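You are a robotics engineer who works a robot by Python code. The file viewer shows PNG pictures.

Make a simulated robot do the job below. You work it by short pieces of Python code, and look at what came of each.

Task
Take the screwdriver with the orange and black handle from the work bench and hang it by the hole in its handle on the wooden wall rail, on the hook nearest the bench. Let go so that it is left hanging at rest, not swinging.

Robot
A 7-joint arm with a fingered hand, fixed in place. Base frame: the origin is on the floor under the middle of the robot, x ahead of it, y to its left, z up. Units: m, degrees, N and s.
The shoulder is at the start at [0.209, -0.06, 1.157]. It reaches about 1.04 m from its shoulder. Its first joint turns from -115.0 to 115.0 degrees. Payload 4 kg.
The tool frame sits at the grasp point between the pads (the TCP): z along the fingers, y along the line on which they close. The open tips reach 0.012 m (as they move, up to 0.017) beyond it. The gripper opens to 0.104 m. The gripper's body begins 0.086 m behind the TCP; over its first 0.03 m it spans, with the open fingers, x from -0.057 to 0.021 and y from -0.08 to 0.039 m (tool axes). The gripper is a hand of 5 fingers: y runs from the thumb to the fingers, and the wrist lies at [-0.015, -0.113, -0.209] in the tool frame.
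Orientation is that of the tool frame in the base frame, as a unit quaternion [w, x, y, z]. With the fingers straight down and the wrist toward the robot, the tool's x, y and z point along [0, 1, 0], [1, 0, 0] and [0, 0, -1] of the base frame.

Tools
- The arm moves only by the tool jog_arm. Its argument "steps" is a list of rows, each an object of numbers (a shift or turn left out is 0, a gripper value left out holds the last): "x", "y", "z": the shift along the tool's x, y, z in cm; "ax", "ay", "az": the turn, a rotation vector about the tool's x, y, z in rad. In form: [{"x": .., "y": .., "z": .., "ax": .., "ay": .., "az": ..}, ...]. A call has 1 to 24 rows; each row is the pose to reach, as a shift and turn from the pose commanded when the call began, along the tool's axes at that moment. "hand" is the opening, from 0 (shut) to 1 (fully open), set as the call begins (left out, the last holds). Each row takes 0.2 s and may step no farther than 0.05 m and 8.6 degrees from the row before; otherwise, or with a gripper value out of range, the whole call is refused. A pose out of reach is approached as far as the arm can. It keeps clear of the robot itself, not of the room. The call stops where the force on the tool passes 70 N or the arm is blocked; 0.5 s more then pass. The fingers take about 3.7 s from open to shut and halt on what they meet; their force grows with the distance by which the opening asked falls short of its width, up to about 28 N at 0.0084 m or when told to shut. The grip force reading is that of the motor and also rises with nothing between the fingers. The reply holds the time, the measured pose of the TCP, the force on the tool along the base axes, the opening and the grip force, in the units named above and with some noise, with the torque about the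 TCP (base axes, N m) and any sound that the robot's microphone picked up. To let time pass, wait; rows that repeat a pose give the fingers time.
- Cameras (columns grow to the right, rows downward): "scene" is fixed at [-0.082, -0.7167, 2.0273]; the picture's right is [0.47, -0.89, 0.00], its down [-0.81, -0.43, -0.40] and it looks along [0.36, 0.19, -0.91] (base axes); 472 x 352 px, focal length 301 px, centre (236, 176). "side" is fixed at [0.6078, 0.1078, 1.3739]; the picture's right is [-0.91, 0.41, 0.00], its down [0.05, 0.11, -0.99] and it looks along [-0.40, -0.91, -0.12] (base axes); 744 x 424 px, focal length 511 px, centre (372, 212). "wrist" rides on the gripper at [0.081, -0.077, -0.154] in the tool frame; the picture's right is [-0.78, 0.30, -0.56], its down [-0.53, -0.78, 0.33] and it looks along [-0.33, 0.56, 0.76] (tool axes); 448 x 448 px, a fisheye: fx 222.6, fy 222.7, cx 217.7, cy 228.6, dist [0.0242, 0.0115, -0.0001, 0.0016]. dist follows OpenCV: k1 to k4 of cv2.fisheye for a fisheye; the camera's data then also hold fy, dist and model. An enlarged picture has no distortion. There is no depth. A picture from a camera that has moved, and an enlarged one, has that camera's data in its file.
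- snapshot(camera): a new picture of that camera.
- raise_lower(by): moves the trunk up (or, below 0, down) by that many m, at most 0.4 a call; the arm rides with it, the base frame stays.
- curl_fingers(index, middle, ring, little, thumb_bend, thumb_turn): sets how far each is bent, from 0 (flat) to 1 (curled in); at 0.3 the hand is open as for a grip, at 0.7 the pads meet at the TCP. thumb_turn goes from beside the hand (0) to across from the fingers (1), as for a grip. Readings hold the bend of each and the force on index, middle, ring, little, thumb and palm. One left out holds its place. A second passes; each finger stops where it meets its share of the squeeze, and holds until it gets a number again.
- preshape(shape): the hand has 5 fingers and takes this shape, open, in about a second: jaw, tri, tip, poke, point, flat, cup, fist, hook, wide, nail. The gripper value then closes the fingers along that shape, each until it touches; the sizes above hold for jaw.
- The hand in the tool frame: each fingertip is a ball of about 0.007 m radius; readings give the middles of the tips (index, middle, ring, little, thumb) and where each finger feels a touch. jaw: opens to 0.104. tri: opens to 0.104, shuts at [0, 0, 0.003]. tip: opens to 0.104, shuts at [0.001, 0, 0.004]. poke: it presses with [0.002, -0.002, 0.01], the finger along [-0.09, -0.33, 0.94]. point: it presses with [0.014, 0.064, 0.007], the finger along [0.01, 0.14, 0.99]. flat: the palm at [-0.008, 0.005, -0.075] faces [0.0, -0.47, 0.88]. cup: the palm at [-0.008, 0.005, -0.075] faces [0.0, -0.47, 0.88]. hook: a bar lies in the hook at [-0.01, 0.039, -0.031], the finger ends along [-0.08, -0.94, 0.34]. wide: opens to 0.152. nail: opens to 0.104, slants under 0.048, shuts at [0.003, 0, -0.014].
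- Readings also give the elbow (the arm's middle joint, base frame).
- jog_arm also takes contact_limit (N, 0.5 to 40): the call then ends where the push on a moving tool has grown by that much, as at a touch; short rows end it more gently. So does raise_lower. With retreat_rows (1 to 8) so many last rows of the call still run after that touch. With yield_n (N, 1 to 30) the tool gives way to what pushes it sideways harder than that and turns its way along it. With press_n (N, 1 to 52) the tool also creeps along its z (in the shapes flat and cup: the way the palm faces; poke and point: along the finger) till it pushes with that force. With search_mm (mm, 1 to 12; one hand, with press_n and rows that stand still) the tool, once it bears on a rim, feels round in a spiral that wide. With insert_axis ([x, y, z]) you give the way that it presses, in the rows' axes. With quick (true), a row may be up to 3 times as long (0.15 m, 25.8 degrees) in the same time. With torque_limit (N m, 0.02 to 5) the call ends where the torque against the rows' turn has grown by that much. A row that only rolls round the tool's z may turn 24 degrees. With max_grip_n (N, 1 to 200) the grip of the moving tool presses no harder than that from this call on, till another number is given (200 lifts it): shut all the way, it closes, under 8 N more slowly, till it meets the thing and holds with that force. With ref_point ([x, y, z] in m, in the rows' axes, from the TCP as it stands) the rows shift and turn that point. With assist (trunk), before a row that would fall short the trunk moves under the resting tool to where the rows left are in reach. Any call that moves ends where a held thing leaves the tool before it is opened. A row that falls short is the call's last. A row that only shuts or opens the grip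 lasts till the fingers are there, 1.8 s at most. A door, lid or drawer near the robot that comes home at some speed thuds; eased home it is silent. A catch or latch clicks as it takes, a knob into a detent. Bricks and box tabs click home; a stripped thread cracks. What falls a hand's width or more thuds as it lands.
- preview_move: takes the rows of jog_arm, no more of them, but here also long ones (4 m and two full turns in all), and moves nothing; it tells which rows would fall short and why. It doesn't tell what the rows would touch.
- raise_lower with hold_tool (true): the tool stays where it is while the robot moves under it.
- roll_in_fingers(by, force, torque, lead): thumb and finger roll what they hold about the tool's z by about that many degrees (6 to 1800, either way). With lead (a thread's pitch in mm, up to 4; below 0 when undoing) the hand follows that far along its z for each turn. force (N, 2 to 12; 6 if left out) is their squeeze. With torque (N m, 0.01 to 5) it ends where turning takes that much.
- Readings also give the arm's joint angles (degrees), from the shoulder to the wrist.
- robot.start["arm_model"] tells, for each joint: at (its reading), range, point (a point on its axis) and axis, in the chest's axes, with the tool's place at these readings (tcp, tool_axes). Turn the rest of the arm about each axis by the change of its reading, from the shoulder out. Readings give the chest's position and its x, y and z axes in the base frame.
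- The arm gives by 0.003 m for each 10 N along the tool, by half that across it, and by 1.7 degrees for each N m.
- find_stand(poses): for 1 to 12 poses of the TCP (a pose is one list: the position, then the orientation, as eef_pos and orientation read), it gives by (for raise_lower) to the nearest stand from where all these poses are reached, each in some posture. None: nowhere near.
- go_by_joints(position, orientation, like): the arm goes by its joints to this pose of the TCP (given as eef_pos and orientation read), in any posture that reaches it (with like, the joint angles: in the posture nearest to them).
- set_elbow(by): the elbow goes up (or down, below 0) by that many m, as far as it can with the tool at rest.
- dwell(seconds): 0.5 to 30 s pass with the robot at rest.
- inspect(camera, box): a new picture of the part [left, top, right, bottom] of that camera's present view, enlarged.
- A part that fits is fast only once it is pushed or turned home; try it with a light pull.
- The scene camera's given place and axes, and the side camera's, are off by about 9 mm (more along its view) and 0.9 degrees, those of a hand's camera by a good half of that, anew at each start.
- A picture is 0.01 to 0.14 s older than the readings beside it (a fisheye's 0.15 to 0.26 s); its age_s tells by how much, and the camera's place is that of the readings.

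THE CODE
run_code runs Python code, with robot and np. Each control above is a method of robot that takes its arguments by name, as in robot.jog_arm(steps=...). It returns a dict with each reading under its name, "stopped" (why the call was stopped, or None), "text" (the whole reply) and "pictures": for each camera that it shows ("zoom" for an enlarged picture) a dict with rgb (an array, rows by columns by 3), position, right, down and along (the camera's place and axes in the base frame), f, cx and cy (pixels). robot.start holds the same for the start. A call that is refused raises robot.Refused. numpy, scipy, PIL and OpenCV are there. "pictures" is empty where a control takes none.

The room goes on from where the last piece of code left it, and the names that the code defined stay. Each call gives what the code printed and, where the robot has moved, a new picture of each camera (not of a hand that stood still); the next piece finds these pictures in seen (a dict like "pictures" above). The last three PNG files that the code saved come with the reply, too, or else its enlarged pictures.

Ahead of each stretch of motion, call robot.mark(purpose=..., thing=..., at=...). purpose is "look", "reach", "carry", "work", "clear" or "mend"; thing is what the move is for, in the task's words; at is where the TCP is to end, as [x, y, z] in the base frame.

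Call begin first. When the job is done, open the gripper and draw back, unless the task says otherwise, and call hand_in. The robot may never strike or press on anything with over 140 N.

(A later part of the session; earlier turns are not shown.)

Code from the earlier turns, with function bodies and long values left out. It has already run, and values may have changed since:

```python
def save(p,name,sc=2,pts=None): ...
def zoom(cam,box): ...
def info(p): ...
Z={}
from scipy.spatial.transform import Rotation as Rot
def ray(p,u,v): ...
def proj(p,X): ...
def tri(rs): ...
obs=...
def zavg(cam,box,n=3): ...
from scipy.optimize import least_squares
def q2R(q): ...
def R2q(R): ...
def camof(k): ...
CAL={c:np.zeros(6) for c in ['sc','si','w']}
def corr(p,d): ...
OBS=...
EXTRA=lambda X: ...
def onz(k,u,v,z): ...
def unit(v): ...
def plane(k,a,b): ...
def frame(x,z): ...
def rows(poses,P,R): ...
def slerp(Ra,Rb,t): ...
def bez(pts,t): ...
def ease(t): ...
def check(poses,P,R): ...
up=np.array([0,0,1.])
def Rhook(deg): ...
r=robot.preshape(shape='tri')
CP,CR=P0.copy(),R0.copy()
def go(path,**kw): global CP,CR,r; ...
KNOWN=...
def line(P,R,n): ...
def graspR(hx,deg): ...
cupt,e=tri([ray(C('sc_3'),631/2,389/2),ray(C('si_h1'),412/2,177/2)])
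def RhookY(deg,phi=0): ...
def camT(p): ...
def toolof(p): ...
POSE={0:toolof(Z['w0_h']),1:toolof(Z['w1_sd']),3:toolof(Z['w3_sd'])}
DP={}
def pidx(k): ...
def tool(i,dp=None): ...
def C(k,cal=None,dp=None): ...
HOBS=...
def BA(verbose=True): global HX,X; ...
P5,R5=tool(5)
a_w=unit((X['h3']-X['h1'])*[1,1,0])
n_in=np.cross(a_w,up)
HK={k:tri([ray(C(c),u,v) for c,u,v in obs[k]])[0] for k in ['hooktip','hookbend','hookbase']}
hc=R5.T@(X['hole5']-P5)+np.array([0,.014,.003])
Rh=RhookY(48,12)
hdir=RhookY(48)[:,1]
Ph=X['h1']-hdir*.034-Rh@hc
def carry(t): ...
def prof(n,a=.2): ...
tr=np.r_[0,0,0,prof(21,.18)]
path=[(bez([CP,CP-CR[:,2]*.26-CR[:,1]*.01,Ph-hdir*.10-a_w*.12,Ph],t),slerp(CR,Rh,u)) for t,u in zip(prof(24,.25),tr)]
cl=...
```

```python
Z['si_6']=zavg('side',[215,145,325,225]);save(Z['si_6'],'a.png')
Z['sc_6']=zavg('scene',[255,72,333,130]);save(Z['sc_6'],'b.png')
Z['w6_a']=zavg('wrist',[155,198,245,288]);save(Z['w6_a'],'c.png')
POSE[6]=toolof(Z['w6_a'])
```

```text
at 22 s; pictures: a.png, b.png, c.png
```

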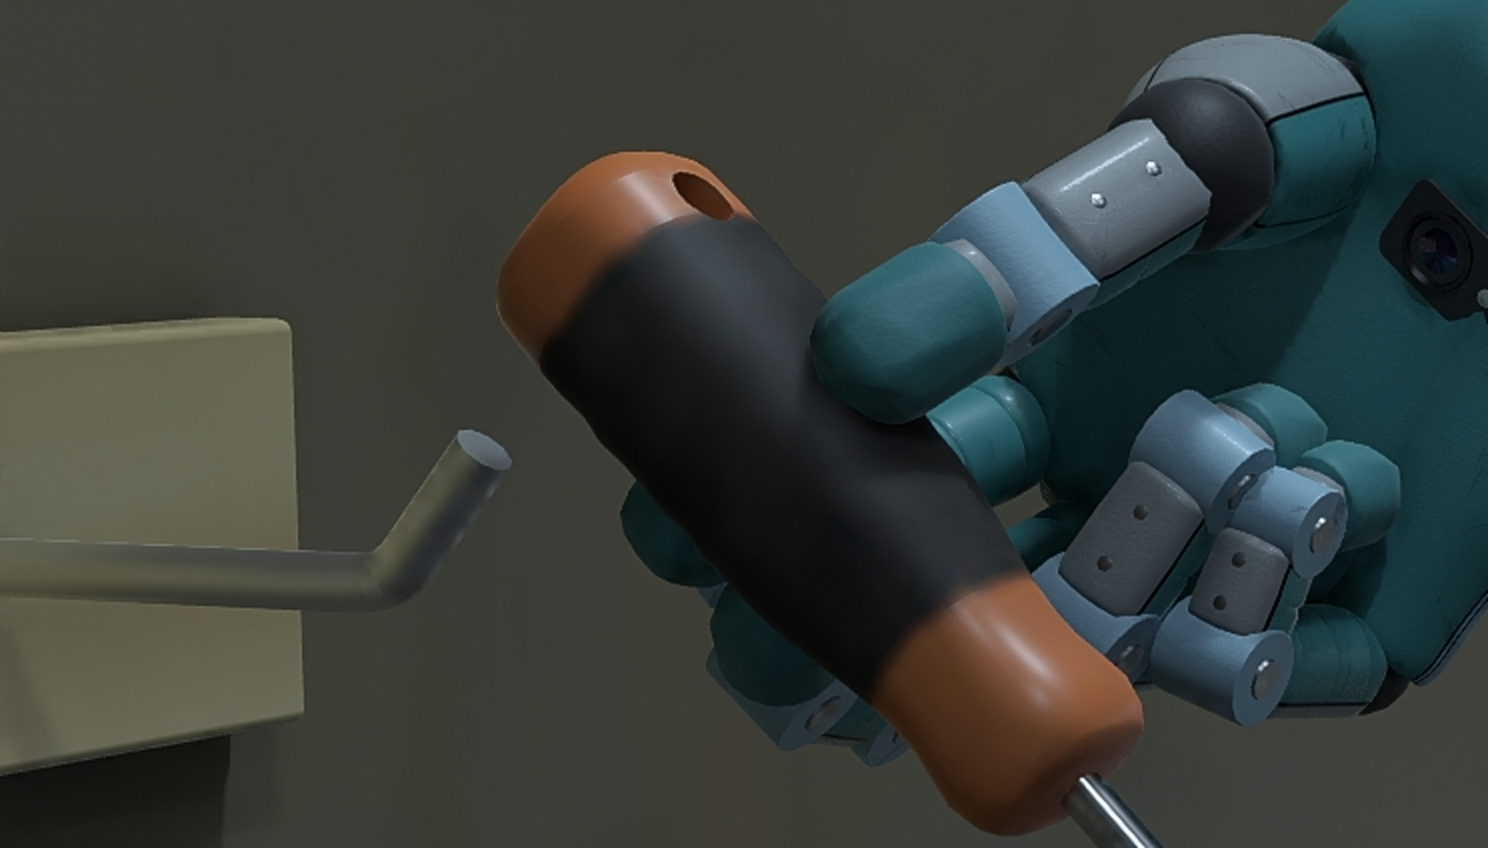

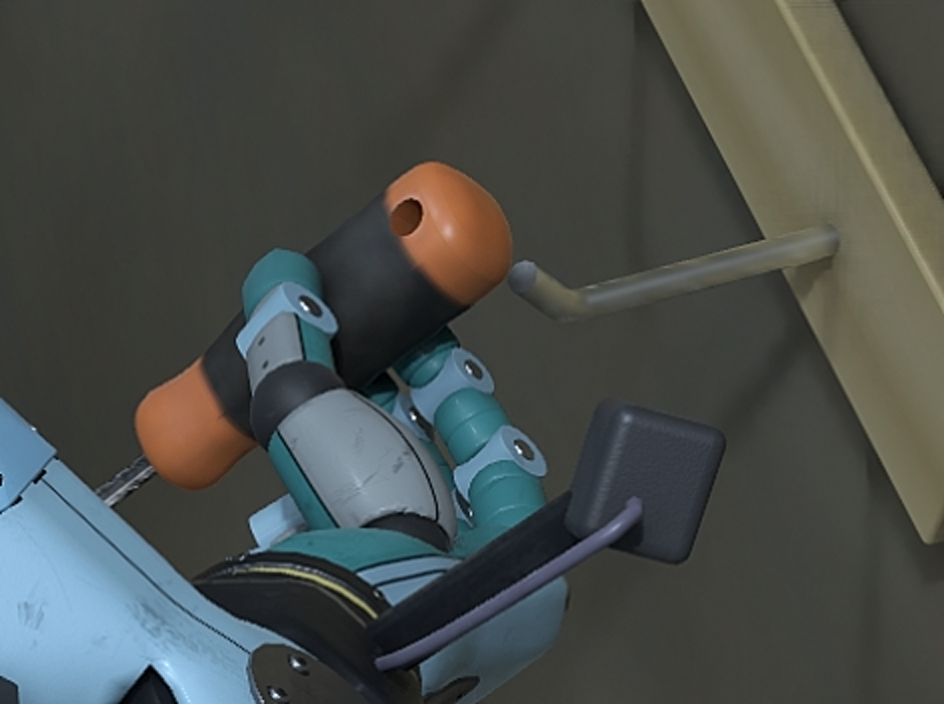

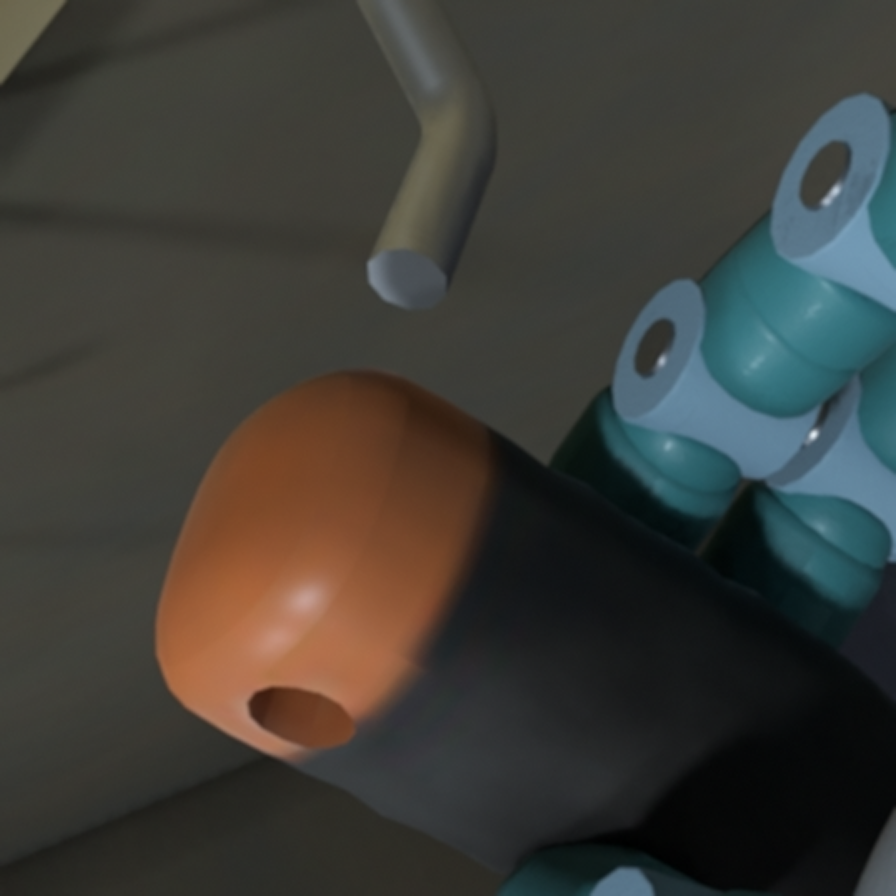

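```python
Z['si_6s']=zavg('side',[270,200,380,285]);save(Z['si_6s'],'a.png')
Z['w6_b']=zavg('wrist',[72,235,157,320]);save(Z['w6_b'],'b.png')
Z['w6_c']=zavg('wrist',[155,85,245,175]);save(Z['w6_c'],'c.png')
```

```text
at 22 s; pictures: a.png, b.png, c.png
```

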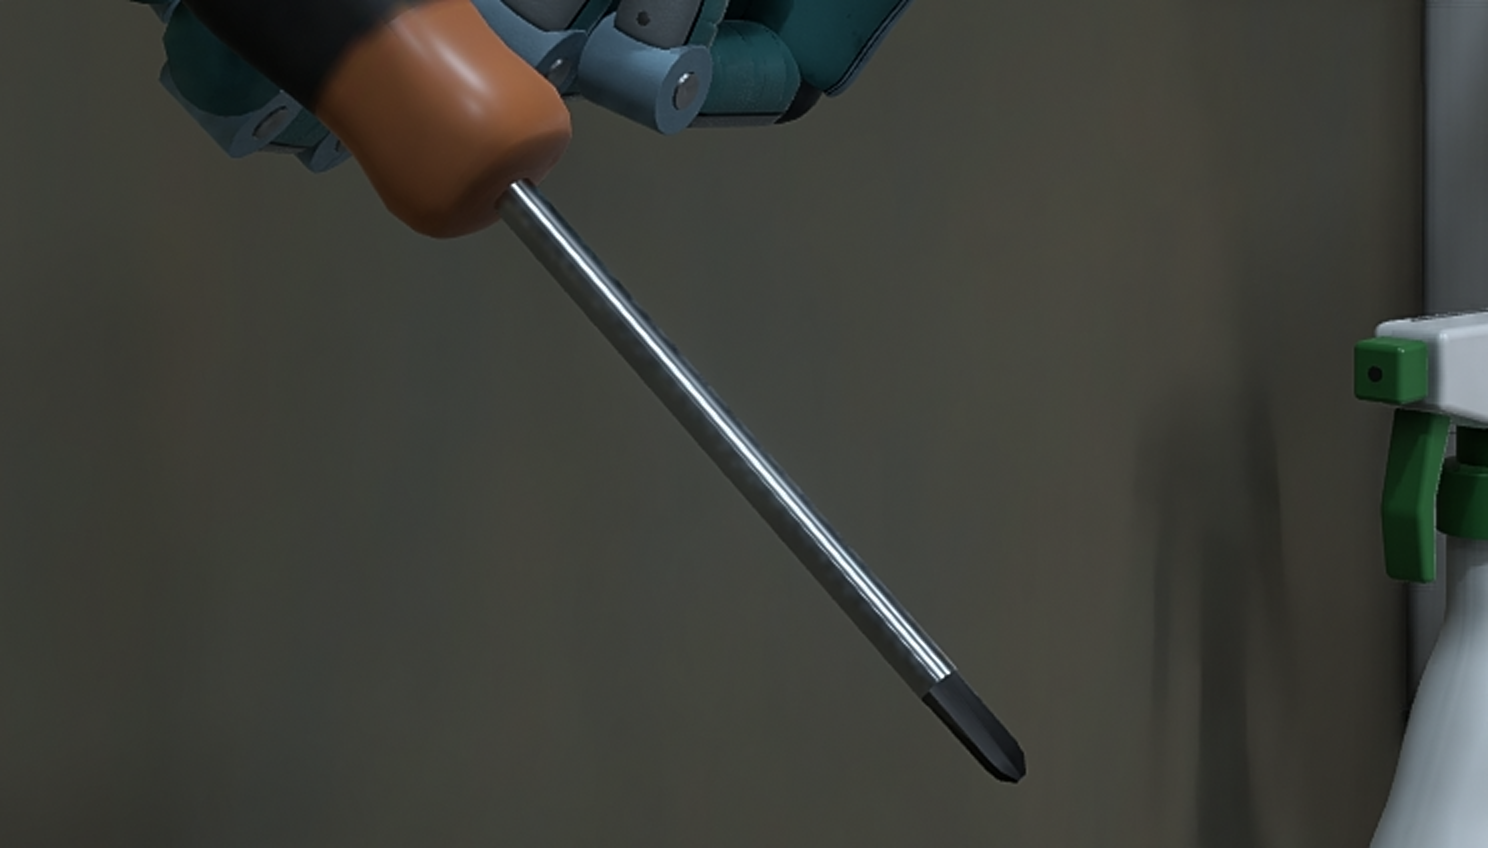

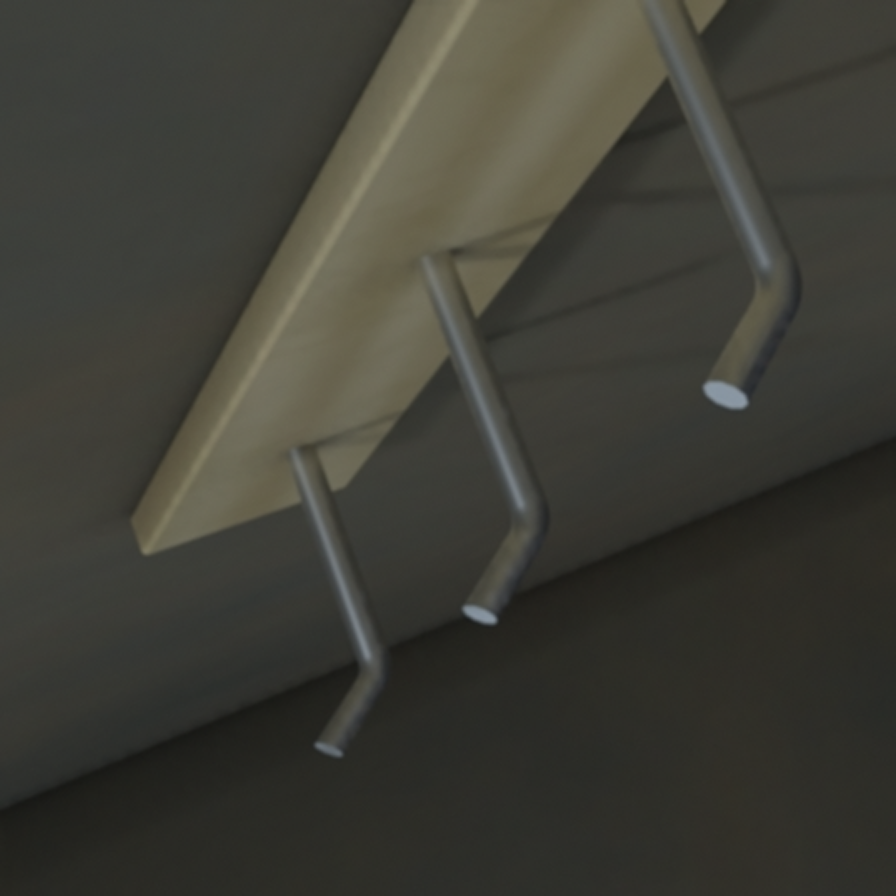

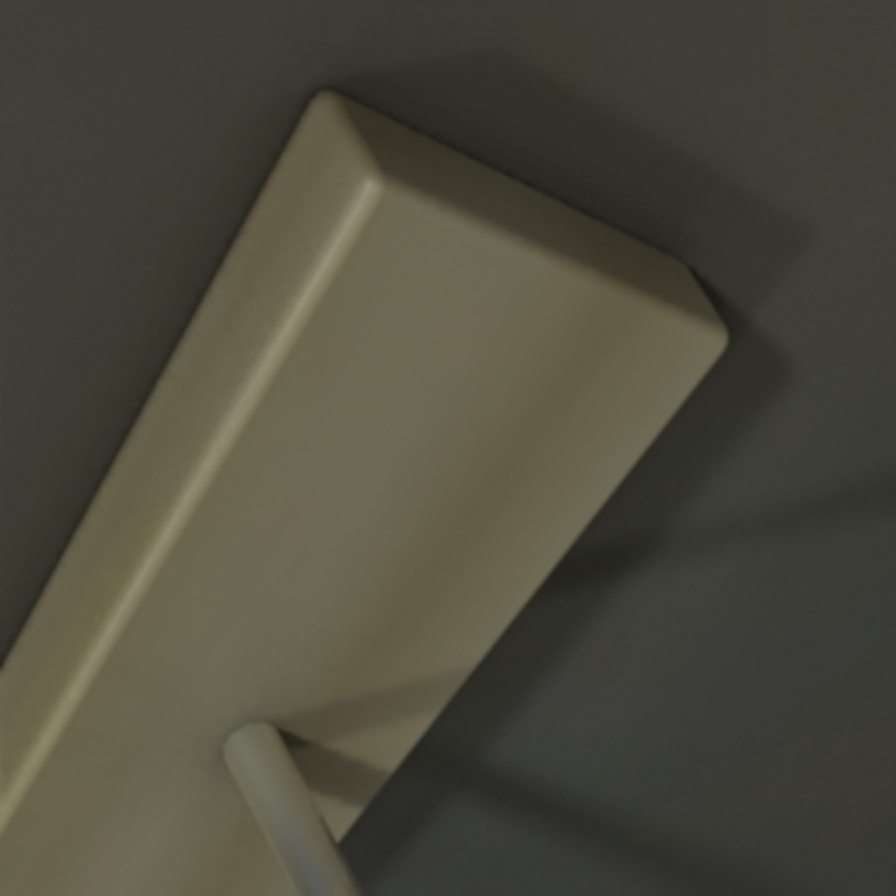

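```python
OBS['h1']+=[('si_6',484.5,450.5),('w6_a',407.5,279),('sc_6',523,277)]
OBS['h2'].append(('w6_b',725.5,394.5));OBS['h3'].append(('w6_b',480,614.5))
OBS['h4']=[('w6_b',329,749.5),('w0_rail2',177,224.5)]
OBS['hole6']=[('si_6',703,196),('sc_6',406,217.5),('w6_a',302,717)]
OBS['iDIP6']=[('sc_6',473,369),('w6_a',655,348)];OBS['iPIP6']=[('sc_6',524,449),('w6_a',825,175)]
BA(1)
from scipy.ndimage import map_coordinates,gaussian_filter1d
from scipy.interpolate import PchipInterpolator
def edge(k,q,nrm,w=5):
    im=Z[k]['rgb'].astype(float);t=np.arange(-w-3,w+3.01,.25);tg=np.array([-nrm[1],nrm[0]])
    pr=0
    for o in (-1,0,1):
        pts=q+np.outer(t,nrm)+o*tg-.5
        pr=pr+np.array([map_coordinates(im[...,c],[pts[:,1],pts[:,0]],order=1,mode='nearest') for c in range(3)])/3
    g=np.linalg.norm(gaussian_filter1d(pr,3,axis=1,order=1),axis=0)[12:-12];t=t[12:-12];i=np.argmax(g)
    if 0<i<len(g)-1: ti=t[i]+.25*.5*(g[i-1]-g[i+1])/(g[i-1]-2*g[i]+g[i+1])
    else: return None
    return q+ti*nrm
# object frame: origin = hole centre, x to the butt, y along the hole (to the wall)
SX=np.array([-.086,-.080,-.072,-.064,-.055,-.045,-.035,-.025,-.012,0,.005]);
SH=np.array([.0115,.0130,.0115,.0120,.0140,.0155,.016,.016,.016,.0158,.0152,2.6,1.])
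th=np.linspace(0,2*np.pi,240,endpoint=False)
def ring(x,sh):
    if x<-.09: a,n,e=.00275,2,1
    else: a,n,e=PchipInterpolator(SX,sh[:-2])(x),sh[-2],sh[-1]
    rr=a/(np.abs(np.cos(th))**n+np.abs(np.sin(th))**n)**(1/n)
    return np.c_[np.full_like(th,x),rr*np.cos(th)*e,rr*np.sin(th)]
def projN(p,Xw):
    d=Xw-p['position'];z=d@p['along'];return np.c_[p['cx']+p['f']*(d@p['right'])/z,p['cy']+p['f']*(d@p['down'])/z]
def silpt(p,O,R,x,sg,sh):
    a=projN(p,O+np.outer([x,x+.01],R[:,0]));t=unit(a[1]-a[0]);nr=sg*np.array([-t[1],t[0]])
    q=projN(p,O+ring(x,sh)@R.T);i=np.argmax(q@nr)
    q2=projN(p,O+ring(x-.0005,sh)@R.T)
    for _ in range(2):
        t2=unit(q[i]-q2[i]);nr=sg*np.array([-t2[1],t2[0]]);i=np.argmax(q@nr)
    return q[i],nr
def rim(sh,rh,sgn=-1):
    a=np.linspace(0,2*np.pi,24,endpoint=False);x=rh*np.cos(a);z=rh*np.sin(a);A=PchipInterpolator(SX,sh[:-2])(x);n=sh[-2]
    return np.c_[x,sgn*sh[-1]*(A**n-np.abs(z)**n)**(1/n),z]
RH=.0045
def fit(O,R,spec,shape=False,its=(9,5,3),show=None):
    global SH,RH
    cams={k:C(k) for k in spec}
    for w in its:
        M=[];M2=[]
        for k,(rgs,hole) in spec.items():
            for sg,x0,x1 in rgs:
                for x in np.arange(x0,x1+1e-6,.002 if x0>-.09 else .006):
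                    q,nr=silpt(cams[k],O,R,x,sg,SH);e=edge(k,q,nr,w if x0>-.09 else min(w,4))
                    if e is not None: M.append((k,x,sg,e))
            if hole:
                q=projN(cams[k],O+rim(SH,RH)@R.T)
                for i in range(24):
                    t=unit(q[(i+1)%24]-q[i-1]);nr=np.array([-t[1],t[0]]);e=edge(k,q[i],nr,min(w,3))
                    if e is not None: M2.append((k,i,e,nr))
        def res(v):
            O2=O+v[:3];R2=R@Rot.from_rotvec(v[3:6]).as_matrix();sh=SH+v[6:-1] if shape else SH;rh=RH+v[-1] if shape else RH
            r_=[]
            for k,x,sg,e in M:
                q,nr=silpt(cams[k],O2,R2,x,sg,sh);r_.append((q-e)@nr)
            Q={k:projN(cams[k],O2+rim(sh,rh)@R2.T) for k in spec}
            r_+=[(Q[k][i]-e)@nr for k,i,e,nr in M2]
            if shape: r_+=list(v[6:-1]/np.r_[[.003]*len(SX),1,.1])
            return np.array(r_)
        o=least_squares(res,np.zeros(6+(len(SH)+1 if shape else 0)),loss='soft_l1',f_scale=.5,x_scale='jac',diff_step=None,max_nfev=15)
        O=O+o.x[:3];R=R@Rot.from_rotvec(o.x[3:6]).as_matrix()
        if shape: SH=SH+o.x[6:-1];RH+=o.x[-1]
    print('median res',np.median(np.abs(o.fun)),len(o.fun))
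    for k,nm in zip(show or [],['a.png','b.png','c.png']):
        pts=[silpt(cams[k],O,R,x,sg,SH)[0]-.5 for kk,x,sg,e in M if kk==k]+list(projN(cams[k],O+rim(SH,RH)@R.T)[::2]-.5)+list(projN(cams[k],O+rim(SH,RH,1)@R.T)[::2]-.5)
        save(Z[k],nm,pts=pts)
    return O,R
P6,R6=tool(6)
nk=tri([ray(C('si_6'),1081/2,787/2),ray(C('sc_6'),153/2,462/2)]);print(nk)
O=X['hole6']+R6@[0,.0148,.003];xx=unit(O-nk[0]);yy=unit(O-X['hole6']);yy=unit(yy-xx*(xx@yy));R=np.c_[xx,yy,np.cross(xx,yy)]
for k in ['si_6','sc_6','w6_a']: print(k,[2*silpt(C(k),O,R,0,sg,SH)[0] for sg in (1,-1)])
print(R6.T@(O-P6),R6.T@R,np.linalg.norm(O-nk[0]))
```

```text
hole0 [ 0.1125 -0.7438  0.9133] [('sc_hole', [0.0, -1.3]), ('si_sd', [-0.6, 0.2]), ('w1_sd', [0.7, 1.4])]
hole3 [ 0.1236 -0.7917  0.9006] [('si_3', [-1.0, -1.1]), ('w3_c', [-1.4, 2.1]), ('w4_sd', [1.1, -2.9])]
{'sc': array([-0.0078,  0.0069, -0.0074, -0.0013, -0.0074,  0.0064]), 'si': array([-0.0091,  0.0039, -0.0007,  0.0003, -0.0049,  0.002 ]), 'w': array([-0.0037, -0.0048, -0.0046, -0.0048,  0.0059,  0.0161])} {0: array([-0.0003,  0.0001, -0.    ,  0.0001,  0.0011, -0.0001]), 1: array([ 0.0001, -0.0001, -0.0007,  0.0006, -0.0025, -0.    ]), 3: array([-0.0009,  0.0009, -0.0001,  0.0013,  0.0007, -0.0007]), 4: array([ 0.0006, -0.0006,  0.0008,  0.0001, -0.0003, -0.0003]), 5: array([-0.    , -0.0001,  0.0003,  0.0001, -0.    , -0.0001]), 6: array([ 0.0003,  0.    , -0.0003, -0.0018,  0.0022,  0.0015])} 85.84368185422996 h1 [ 0.4949 -0.6041  1.3198]
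sd [0.0005 0.0004 0.0007 0.0008 0.001  0.0013] [0.0007 0.0004 0.0005]
(array([ 0.4341, -0.5387,  1.28  ]), array([0.0009, 0.0009]))
si_6 [array([742.1699, 202.216 ]), array([531.2103, 366.5872])]
sc_6 [array([482.6929, 298.2069]), array([395.852 , 181.7231])]
w6_a [array([456.9498, 401.2759]), array([243.9372, 745.7246])]
[ 0.032  -0.0002  0.0015] [[ 0.9992  0.0238  0.0324]
 [-0.0169  0.9799 -0.1986]
 [-0.0365  0.1978  0.9796]] 0.08910711811605267
at 22 s; pictures: none, as the robot has not moved
```

```python
import inspect as _i,time
PSIG=np.array([1.2e-3]*3+[4e-3]*3)
def BA(verbose=True):
    global X,HX
    names=list(OBS);hn=list(HOBS);pi=list(POSE)
    X0=[tri([ray(C(k),u/2,v/2) for k,u,v in OBS[n]])[0] for n in names]
    H0=[HX[n] for n in hn]
    x0=np.r_[CAL['sc'],CAL['si'],CAL['w'],np.ravel([DP.get(i,np.zeros(6)) for i in pi]),np.ravel(X0),np.ravel(H0)]
    keys=set(k for n in names for k,_,_ in OBS[n])|set(k[0] for k in KNOWN)|set(k[0] for n in hn for k in HOBS[n])
    def un(x):
        a=18+6*len(pi);b=a+3*len(names)
        return {'sc':x[:6],'si':x[6:12],'w':x[12:18]},dict(zip(pi,x[18:a].reshape(-1,6))),dict(zip(names,x[a:b].reshape(-1,3))),dict(zip(hn,x[b:].reshape(-1,3)))
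    def res(x,show=False):
        cal,dp,Xs,Hs=un(x)
        cams={k:C(k,cal,dp) for k in keys};tl={i:tool(i,dp) for i in pi}
        r=[]
        for c,sc in (('sc',1),('si',1),('w',.55)): r+=list(cal[c]/(sc*np.array([.005,.005,.009,.009,.009,.009])))
        for i in pi: r+=list(dp[i]/PSIG)
        for n in names+hn:
            e=[]
            for ob in (OBS[n] if n in OBS else HOBS[n]):
                k=ob[0];Pw=Xs[n] if n in OBS else tl[ob[1]][0]+tl[ob[1]][1]@Hs[n]
                d=proj(cams[k],Pw)-np.array(ob[-2:])/2
                r+=list(d/(0.8 if n.startswith('hole') or n.startswith('rail') else 0.35));e.append((k,d.round(1).tolist()))
            if show and (show>1 or max(np.abs(q[1]).max() for q in e)>.7): print(n,Xs.get(n,Hs.get(n)),e)
        for k,u,v,P,sg in KNOWN:
            if camof(k)=='w': continue
            p=cams[k];d=(proj(p,P)-np.array([u,v])/2)/p['f']*((P-p['position'])@p['along']);r+=list(d/(sg*1.5))
        r+=EXTRA(Xs)
        return np.array(r)
    o=least_squares(res,x0,x_scale=0.01)
    cal,dp,X,HX=un(o.x);CAL.update(cal);DP.update(dp)
    res(o.x,verbose);print(CAL,DP,o.cost,'h1',X['h1'])
    sd=np.sqrt(np.diag(np.linalg.inv(o.jac.T@o.jac)));print('sd',un(sd)[0]['w'],un(sd)[2]['h1'])
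BA(1)
P6,R6=tool(6)
O=X['hole6']+R[:,1]*.015
t0=time.time()
spec={'si_6':([(1,-.016,.004),(-1,-.022,.004),(1,-.080,-.048),(-1,-.080,-.066)],True),
 'si_6s':([(1,-.165,-.095),(-1,-.165,-.095)],False),
 'sc_6':([(1,-.010,.004),(-1,-.028,.004),(-1,-.080,-.054),(1,-.080,-.068)],True),
 'w6_a':([(1,-.011,.004),(-1,-.028,.004)],True)}
O,R=fit(O,R,spec,shape=True,show=['si_6','sc_6','w6_a']);print(time.time()-t0,SH,RH)
a_w=unit((X['h3']-X['h1'])*[1,1,0]);n_in=np.cross(a_w,up)
HK={k:tri([ray(C(c),u,v) for c,u,v in obs[k]])[0] for k in ['hooktip','hookbend','hookbase']}
print('in tool',R6.T@(O-P6),R6.T@R,'tip in obj',R.T@(X['h1']-O),'tip dir in obj',R.T@unit(HK['hookbend']-HK['hooktip']))
```

```text
hole0 [ 0.1112 -0.7445  0.9132] [('sc_hole', [0.5, -0.6]), ('si_sd', [-0.3, 0.0]), ('w1_sd', [0.0, 1.0])]
hole3 [ 0.123  -0.7911  0.9007] [('si_3', [-0.1, -0.3]), ('w3_c', [-0.6, 1.0]), ('w4_sd', [0.6, -1.8])]
{'sc': array([-0.0059,  0.0067, -0.0085, -0.0029, -0.0103,  0.0028]), 'si': array([-0.0061,  0.0043, -0.0002,  0.0003, -0.0081, -0.0009]), 'w': array([-0.002 , -0.004 , -0.0052, -0.0051,  0.0002,  0.012 ])} {0: array([-0.0006,  0.0003, -0.0001, -0.0012, -0.0005, -0.0007]), 1: array([-0.0004, -0.001 , -0.0008,  0.0026, -0.0053, -0.0011]), 3: array([-0.0006,  0.0014,  0.0005,  0.0093,  0.0015,  0.0005]), 4: array([ 0.0013, -0.0001,  0.0008,  0.0004, -0.0026, -0.0032]), 5: array([ 0.0002, -0.0002,  0.0002,  0.0024,  0.0011, -0.0009]), 6: array([ 0.0001,  0.0001, -0.0004, -0.004 ,  0.0106,  0.0044])} 53.25384057027377 h1 [ 0.4944 -0.603   1.319 ]
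sd [0.001  0.0009 0.0011 0.002  0.0022 0.0024] [0.0014 0.001  0.0009]
median res 0.2782501062864262 228
32.001638412475586 [0.0114 0.013  0.0119 0.0123 0.0139 0.0156 0.0174 0.0158 0.0159 0.0159 0.0157 2.7012 0.9405] 0.004403448134492723
in tool [ 0.0313 -0.001   0.0015] [[ 0.9985  0.0372  0.04  ]
 [-0.0292  0.982  -0.1865]
 [-0.0462  0.1851  0.9816]] tip in obj [0.0022 0.0331 0.0001] tip dir in obj [-0.0363  0.9991  0.0222]
at 22 s; pictures: a.png, b.png, c.png
```

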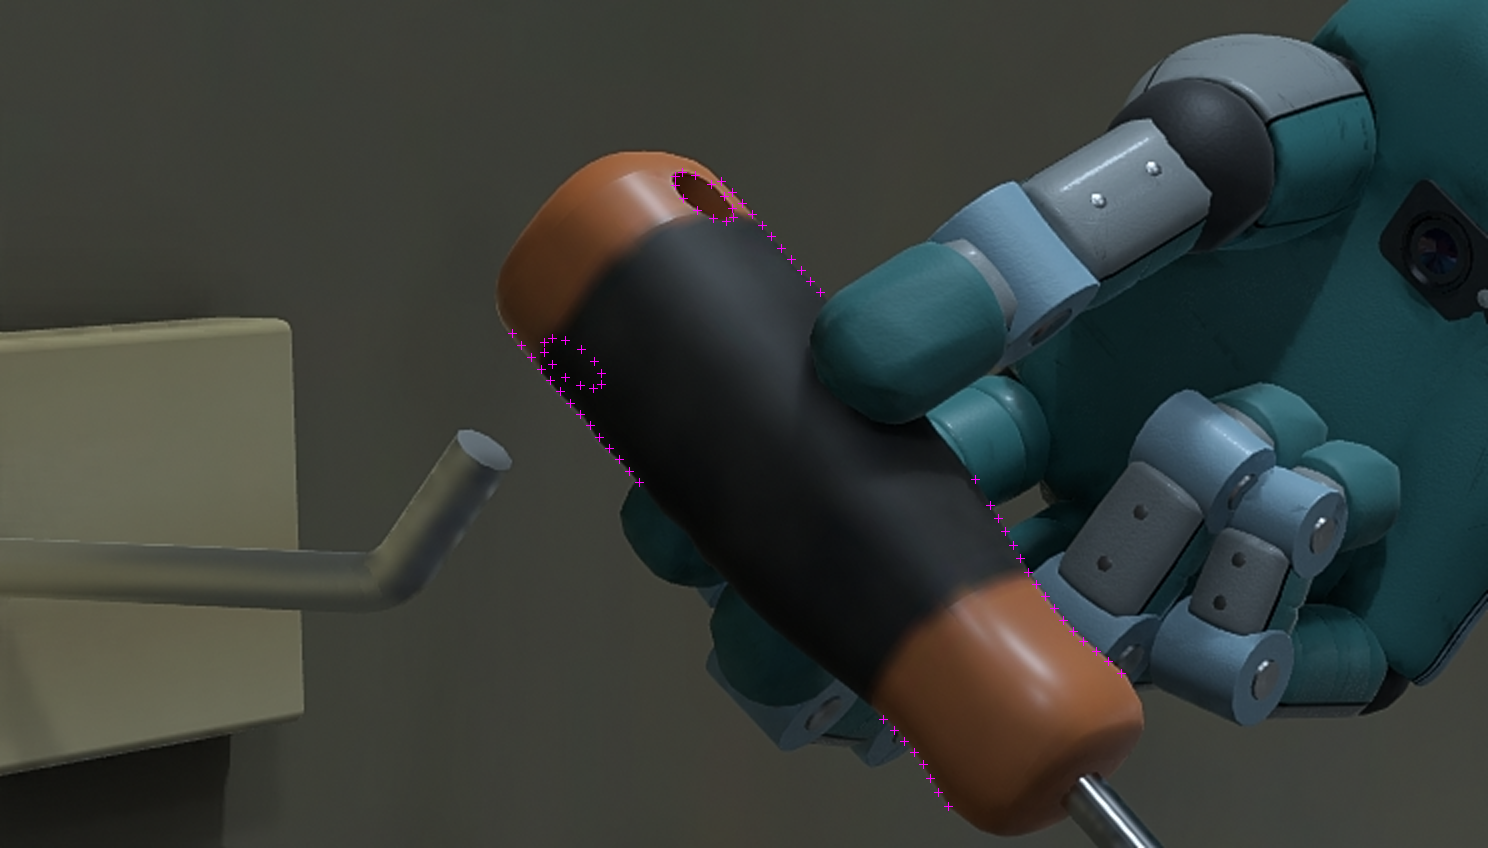

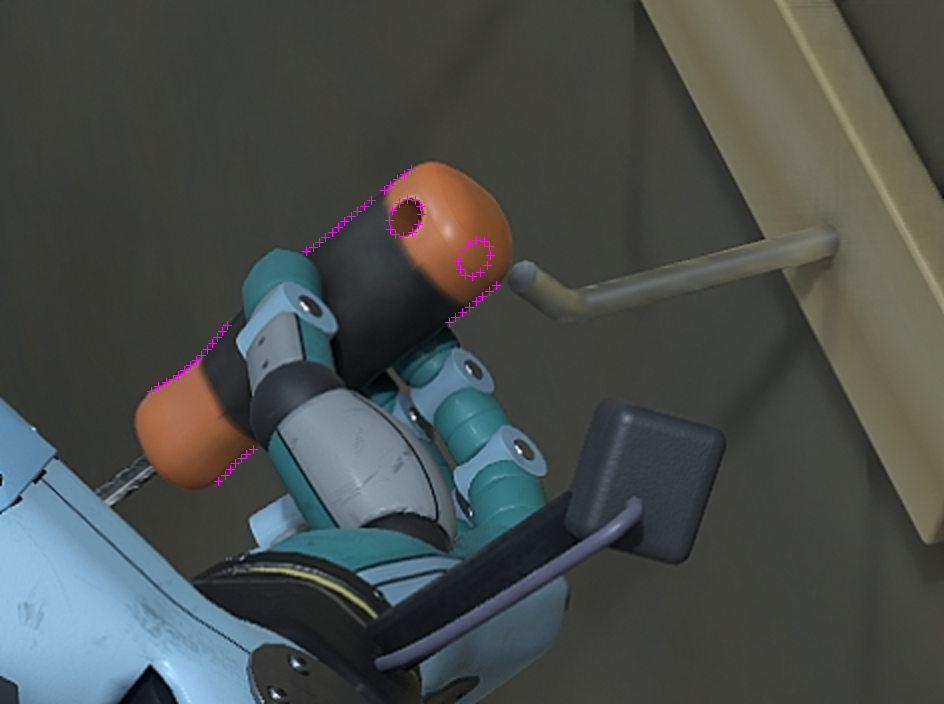

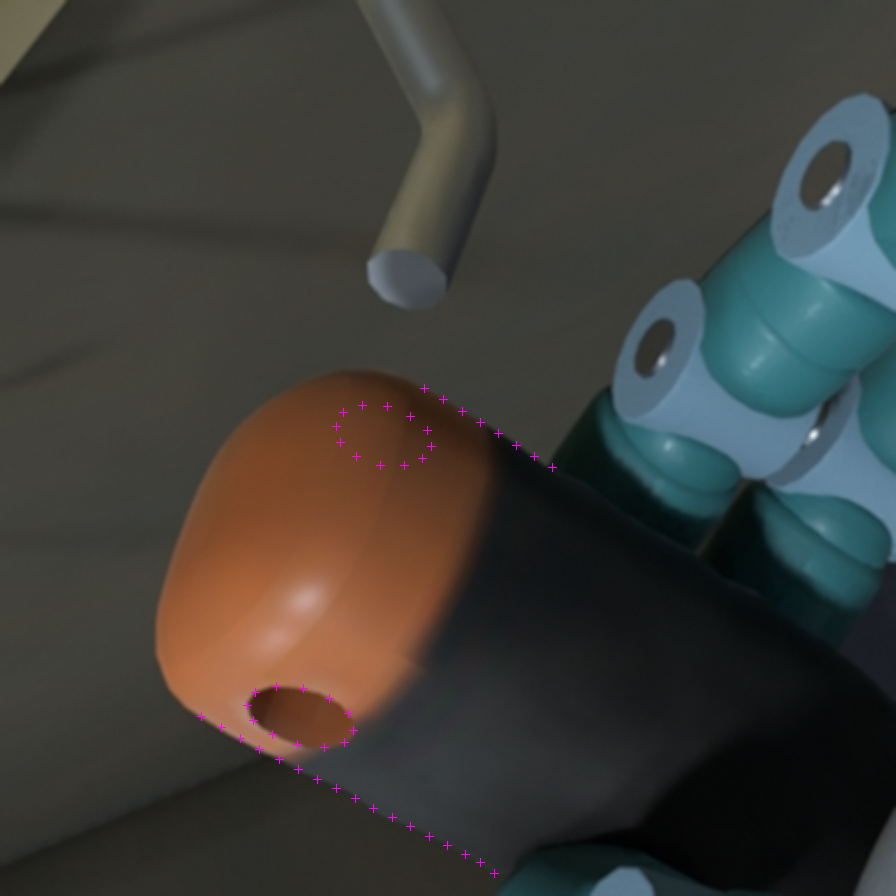

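```python
def fitrod(P,d,rad,keys,s0,s1):
    for w in (4,2.5):
        M=[]
        def ep(k,P,d,rad,s_,sg):
            p=C(k);c=P+d*s_;n=unit(np.cross(c-p['position'],d))*sg;q=proj(p,c+n*rad);t=unit(proj(p,c+n*rad+d*.001)-q);return q,np.array([-t[1],t[0]])
        for k in keys:
            for s_ in np.linspace(s0,s1,10):
                for sg in (1,-1):
                    q,nr=ep(k,P,d,rad,s_,sg);e=edge(k,q,nr,w)
                    if e is not None: M.append((k,s_,sg,e))
        u=a_w;v=np.cross(d,u)
        def un(x): return P+u*x[0]+v*x[1],unit(d+u*x[2]+v*x[3]),rad+x[4]
        def res(x):
            out=[]
            for k,s_,sg,e in M:
                q,nr=ep(k,*un(x),s_,sg);out.append((q-e)@nr)
            return out
        o=least_squares(res,np.zeros(5),loss='soft_l1',f_scale=.3,x_scale='jac');P,d,rad=un(o.x)
    W=np.c_[n_in,a_w,up];print(W.T@(P-X['h1']),W.T@d,np.degrees(np.arcsin(-d[2])),rad,np.median(np.abs(o.fun)))
    return P,d,rad
Pt,dt,rad=fitrod(X['h1'],unit(HK['hookbend']-HK['hooktip']),.0039,['si_6','si_hk','sc_hk','w6_a','sc_6'],.002,.018)
Ps,ds,rad2=fitrod(HK['hookbend'],n_in,.0039,['si_hk','sc_hk','sc_6'],.005,.062)
print(tri([(Pt,dt),(Ps,ds)]),np.linalg.norm(tri([(Pt,dt),(Ps,ds)])[0]-Pt))
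print('tip in obj',R.T@(Pt-O),R.T@dt)
```

```text
[-0.0002  0.0012 -0.0001] [ 0.628   0.0294 -0.7776] 51.04355590031671 0.003752659004315999 0.7454656664234938
[ 0.0157  0.0004 -0.018 ] [ 1.     -0.0028  0.0014] -0.07860088806246686 0.0038250382922120933 0.17398043224242282
(array([ 0.5052, -0.6121,  1.3011]), array([0.0007, 0.0007])) 0.022899638251409893
tip in obj [0.0019 0.033  0.0013] [-0.0912  0.9946  0.05  ]
at 22 s; pictures: none, as the robot has not moved
```

```python
for k,a,b in [('w6_a',(407.5,279),(459,152)),('si_6',(484.5,450.5),(398,571)),('si_rail2',(228,439.5),(151,580)),('si_rail2',(1284,319.5),(1215,427))]:
    n,_=plane(k,np.array(a)/2,np.array(b)/2);d=unit(np.cross(n,a_w));print(k,np.degrees(np.arcsin(abs(d[2]))))
TIP=X['h1'].copy();ANG=50.0
def objmove(O,R,O2,R2):
    # command that takes the object from (O,R) to (O2,R2)
    dR=R2@R.T;return O2+dR@(CP-O),dR@CR
F=RhookY(ANG);O2=TIP-F[:,1]*(.015+.003)
Pn,Rn=objmove(O,R,O2,F);print(Pn-CP,np.degrees(Rot.from_matrix(CR.T@Rn).as_rotvec()))
robot.mark(purpose='carry',thing='screwdriver to the hook nearest the bench',at=[float(v) for v in Pn])
go(line(Pn,Rn,6))
O6,Ro6=O,R
def look(i,sv=True):
    Z[f'si_{i}']=zavg('side',[205,150,315,230]);Z[f'sc_{i}']=zavg('scene',[258,72,336,130]);Z[f'w{i}_a']=zavg('wrist',[155,198,245,288]);POSE[i]=toolof(Z[f'w{i}_a']);DP[i]=DP[6].copy()
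    if sv:
        save(Z[f'si_{i}'],'a.png');save(Z[f'sc_{i}'],'b.png');save(Z[f'w{i}_a'],'c.png')
def mkspec(i): return {f'si_{i}':([(1,-.016,.004),(-1,-.022,-.008),(1,-.080,-.048),(-1,-.080,-.066)],True),f'sc_{i}':([(1,-.010,-.002),(-1,-.028,.004),(-1,-.080,-.054),(1,-.080,-.068)],True)}
look(7)
O,R=fit(O2,F,mkspec(7),its=(9,4,3,3),show=['si_7','sc_7'])
print('tip in obj',R.T@(TIP-O),R.T@F[:,1])
```

```text
w6_a 50.37395402884775
si_6 48.98432827744806
si_rail2 48.601113483383834
si_rail2 49.361855603971584
[ 0.0071 -0.0093 -0.0067] [ 1.3377 -2.2268  3.7188]
clock: 23.1
eef_pos: [0.4648, -0.5805, 1.3131]
orientation: [-0.462, 0.758, -0.075, 0.454]
contact_force: [0.0, 0.8, -0.3]
ft_torque: [0.0, -0.03, 0.01]
width: 0.0222
grasp_force: 27.9
shape: tri
bend: [0.61, 0.62, 1.0, 1.0, 0.62, 1.0]
finger forces: [13.0, 15.1, 0.2, 0.1, 27.5, 0.1]
fingertips: [[0.0086, 0.018, 0.0026], [-0.0106, 0.0182, 0.0034], [-0.0257, -0.0055, -0.0663], [-0.0362, -0.0048, -0.0704], [-0.0018, -0.0189, 0.0031]]
touch: [[0.009, 0.0154, 0.0028], [-0.0101, 0.0143, 0.0034], -, -, [-0.0007, -0.0155, 0.0034]]
joint angles: [58.9, 29.1, -37.8, 86.1, 67.5, 94.7, 12.3]
elbow: [0.3067, -0.2725, 1.5134]
joints allow a turn about the tool's z of: [50.0, -190.0]
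trunk travel left (down, up): [-0.692, 0.218]
chest position: [0.2095, -0.0012, 1.156]
chest axes: [[1.0, 0.0, -0.0006], [0.0, 1.0, 0.0012], [0.0006, -0.0012, 1.0]]
stopped None err [-0.0018 -0.0012  0.0015] [ 0.0926  0.0034 -0.3577]
median res 0.15095388600126014 133
tip in obj [-0.      0.0179  0.0006] [0.0267 0.9996 0.0008]
at 23 s; pictures: scene, wrist, side, c.png, a.png, b.png
```

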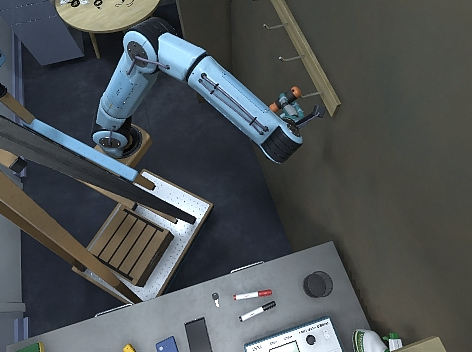

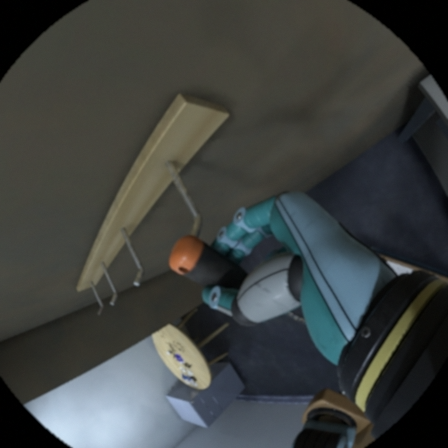

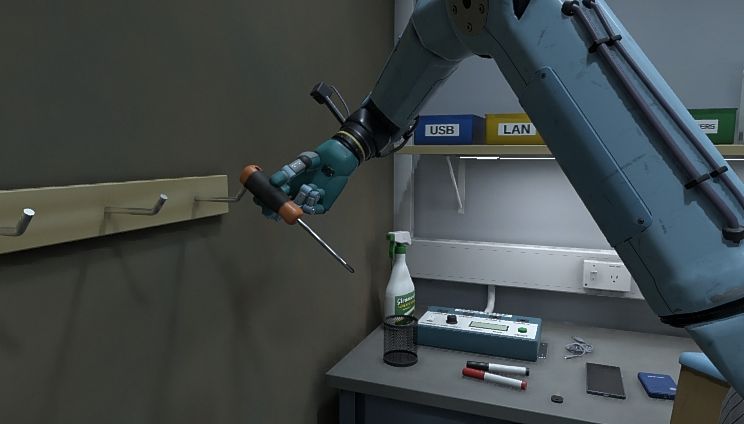

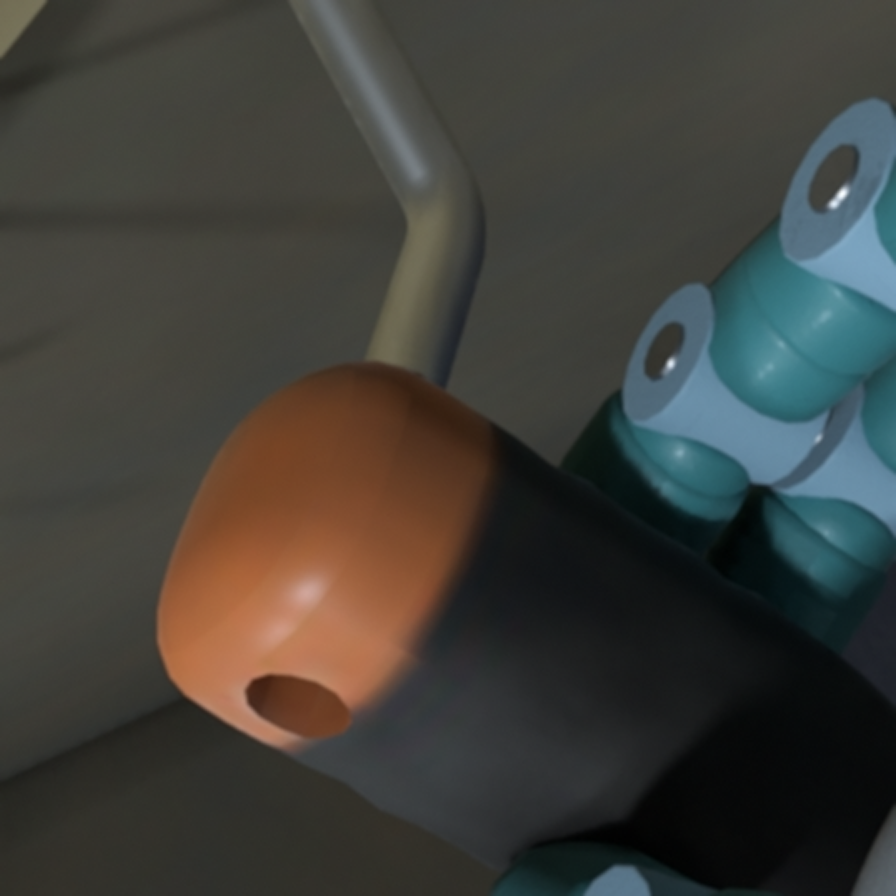

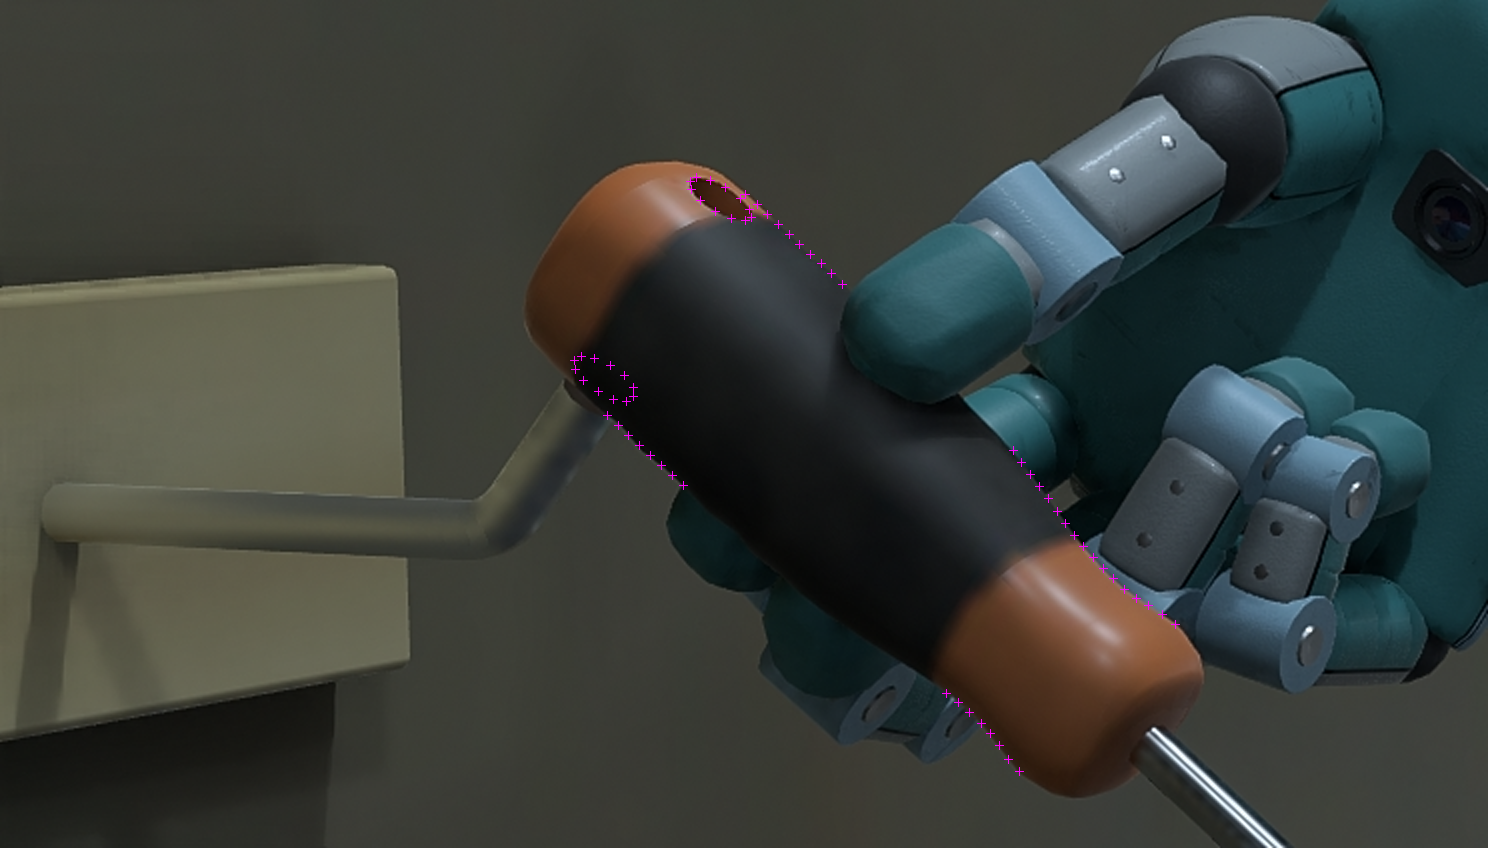

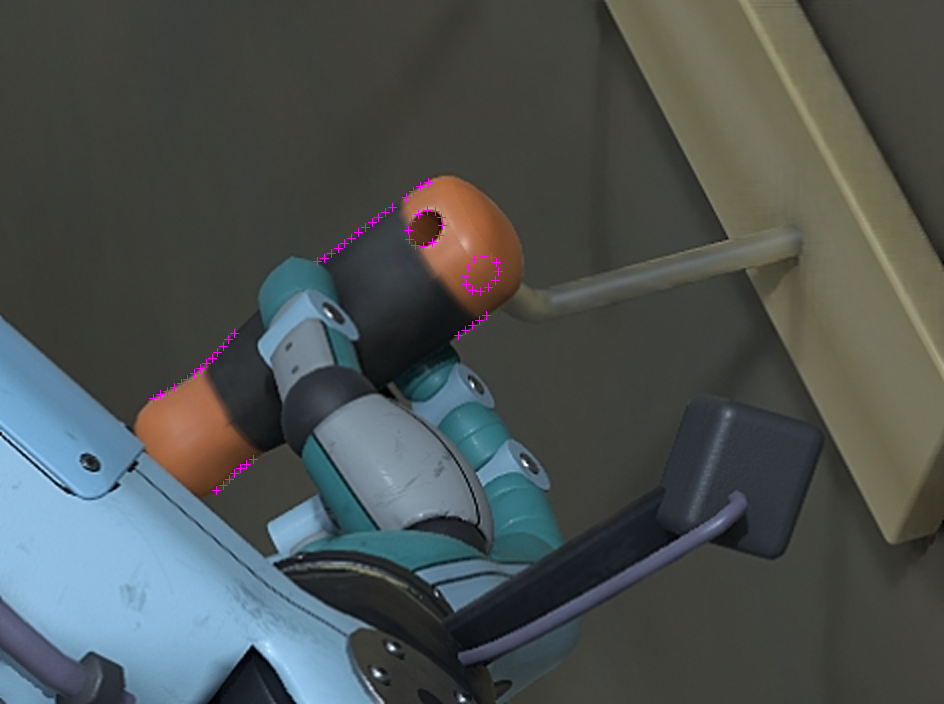

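```python
look(7,False)
O,R=fit(O,R,mkspec(7),its=(4,3,3))
e=R.T@(TIP-O);print('tip in obj',e,R.T@F[:,1])
lat=R@np.array([e[0],0,e[2]])
d=RhookY(49.5)[:,1]
C7=CP.copy()
path=[(C7+lat+d*s_,CR) for s_ in (.001,.002,.0035,.005,.007,.009,.011,.013,.015)]
robot.mark(purpose='carry',thing='screwdriver onto the hook nearest the bench',at=[float(v) for v in path[-1][0]])
go(path,contact_limit=3)
look(8)
```

```text
median res 0.1593646385819799 133
tip in obj [-0.      0.0179  0.0006] [0.0267 0.9996 0.0008]
clock: 25.8
eef_pos: [0.4719, -0.5857, 1.302]
orientation: [-0.462, 0.758, -0.076, 0.455]
contact_force: [-2.8, 3.5, -1.7]
ft_torque: [-0.04, -0.04, 0.05]
width: 0.0208
grasp_force: 28.0
shape: tri
bend: [0.63, 0.61, 1.0, 1.0, 0.62, 1.0]
finger forces: [11.9, 14.0, 0.1, 0.0, 26.8, 0.1]
fingertips: [[0.0081, 0.0166, 0.0032], [-0.007, 0.0177, 0.0044], [-0.0257, -0.0055, -0.0663], [-0.0362, -0.0048, -0.0704], [-0.0025, -0.0197, 0.0032]]
touch: [[0.008, 0.0123, 0.0027], [-0.0068, 0.0133, 0.0041], -, -, [-0.0001, -0.0153, 0.003]]
joint angles: [59.0, 30.5, -37.2, 85.8, 68.1, 94.0, 11.8]
elbow: [0.3136, -0.2821, 1.5073]
joints allow a turn about the tool's z of: [50.0, -180.0]
trunk travel left (down, up): [-0.692, 0.218]
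chest position: [0.2094, -0.001, 1.1569]
chest axes: [[1.0, 0.0, -0.0005], [0.0, 1.0, 0.001], [0.0005, -0.001, 1.0]]
stopped in row 9: the force on the tool changed by as much as was asked; the commanded pose now lies on the row's line, as far along as the tool got
stopped stopped in row 9: the force on the tool changed by as much as was asked; the commanded pose now lies on the row's line, as far along as the tool got err [-0.0019  0.      0.0018] [ 0.0496  0.1433 -0.3237]
at 26 s; pictures: scene, wrist, side, a.png, b.png, c.png
```

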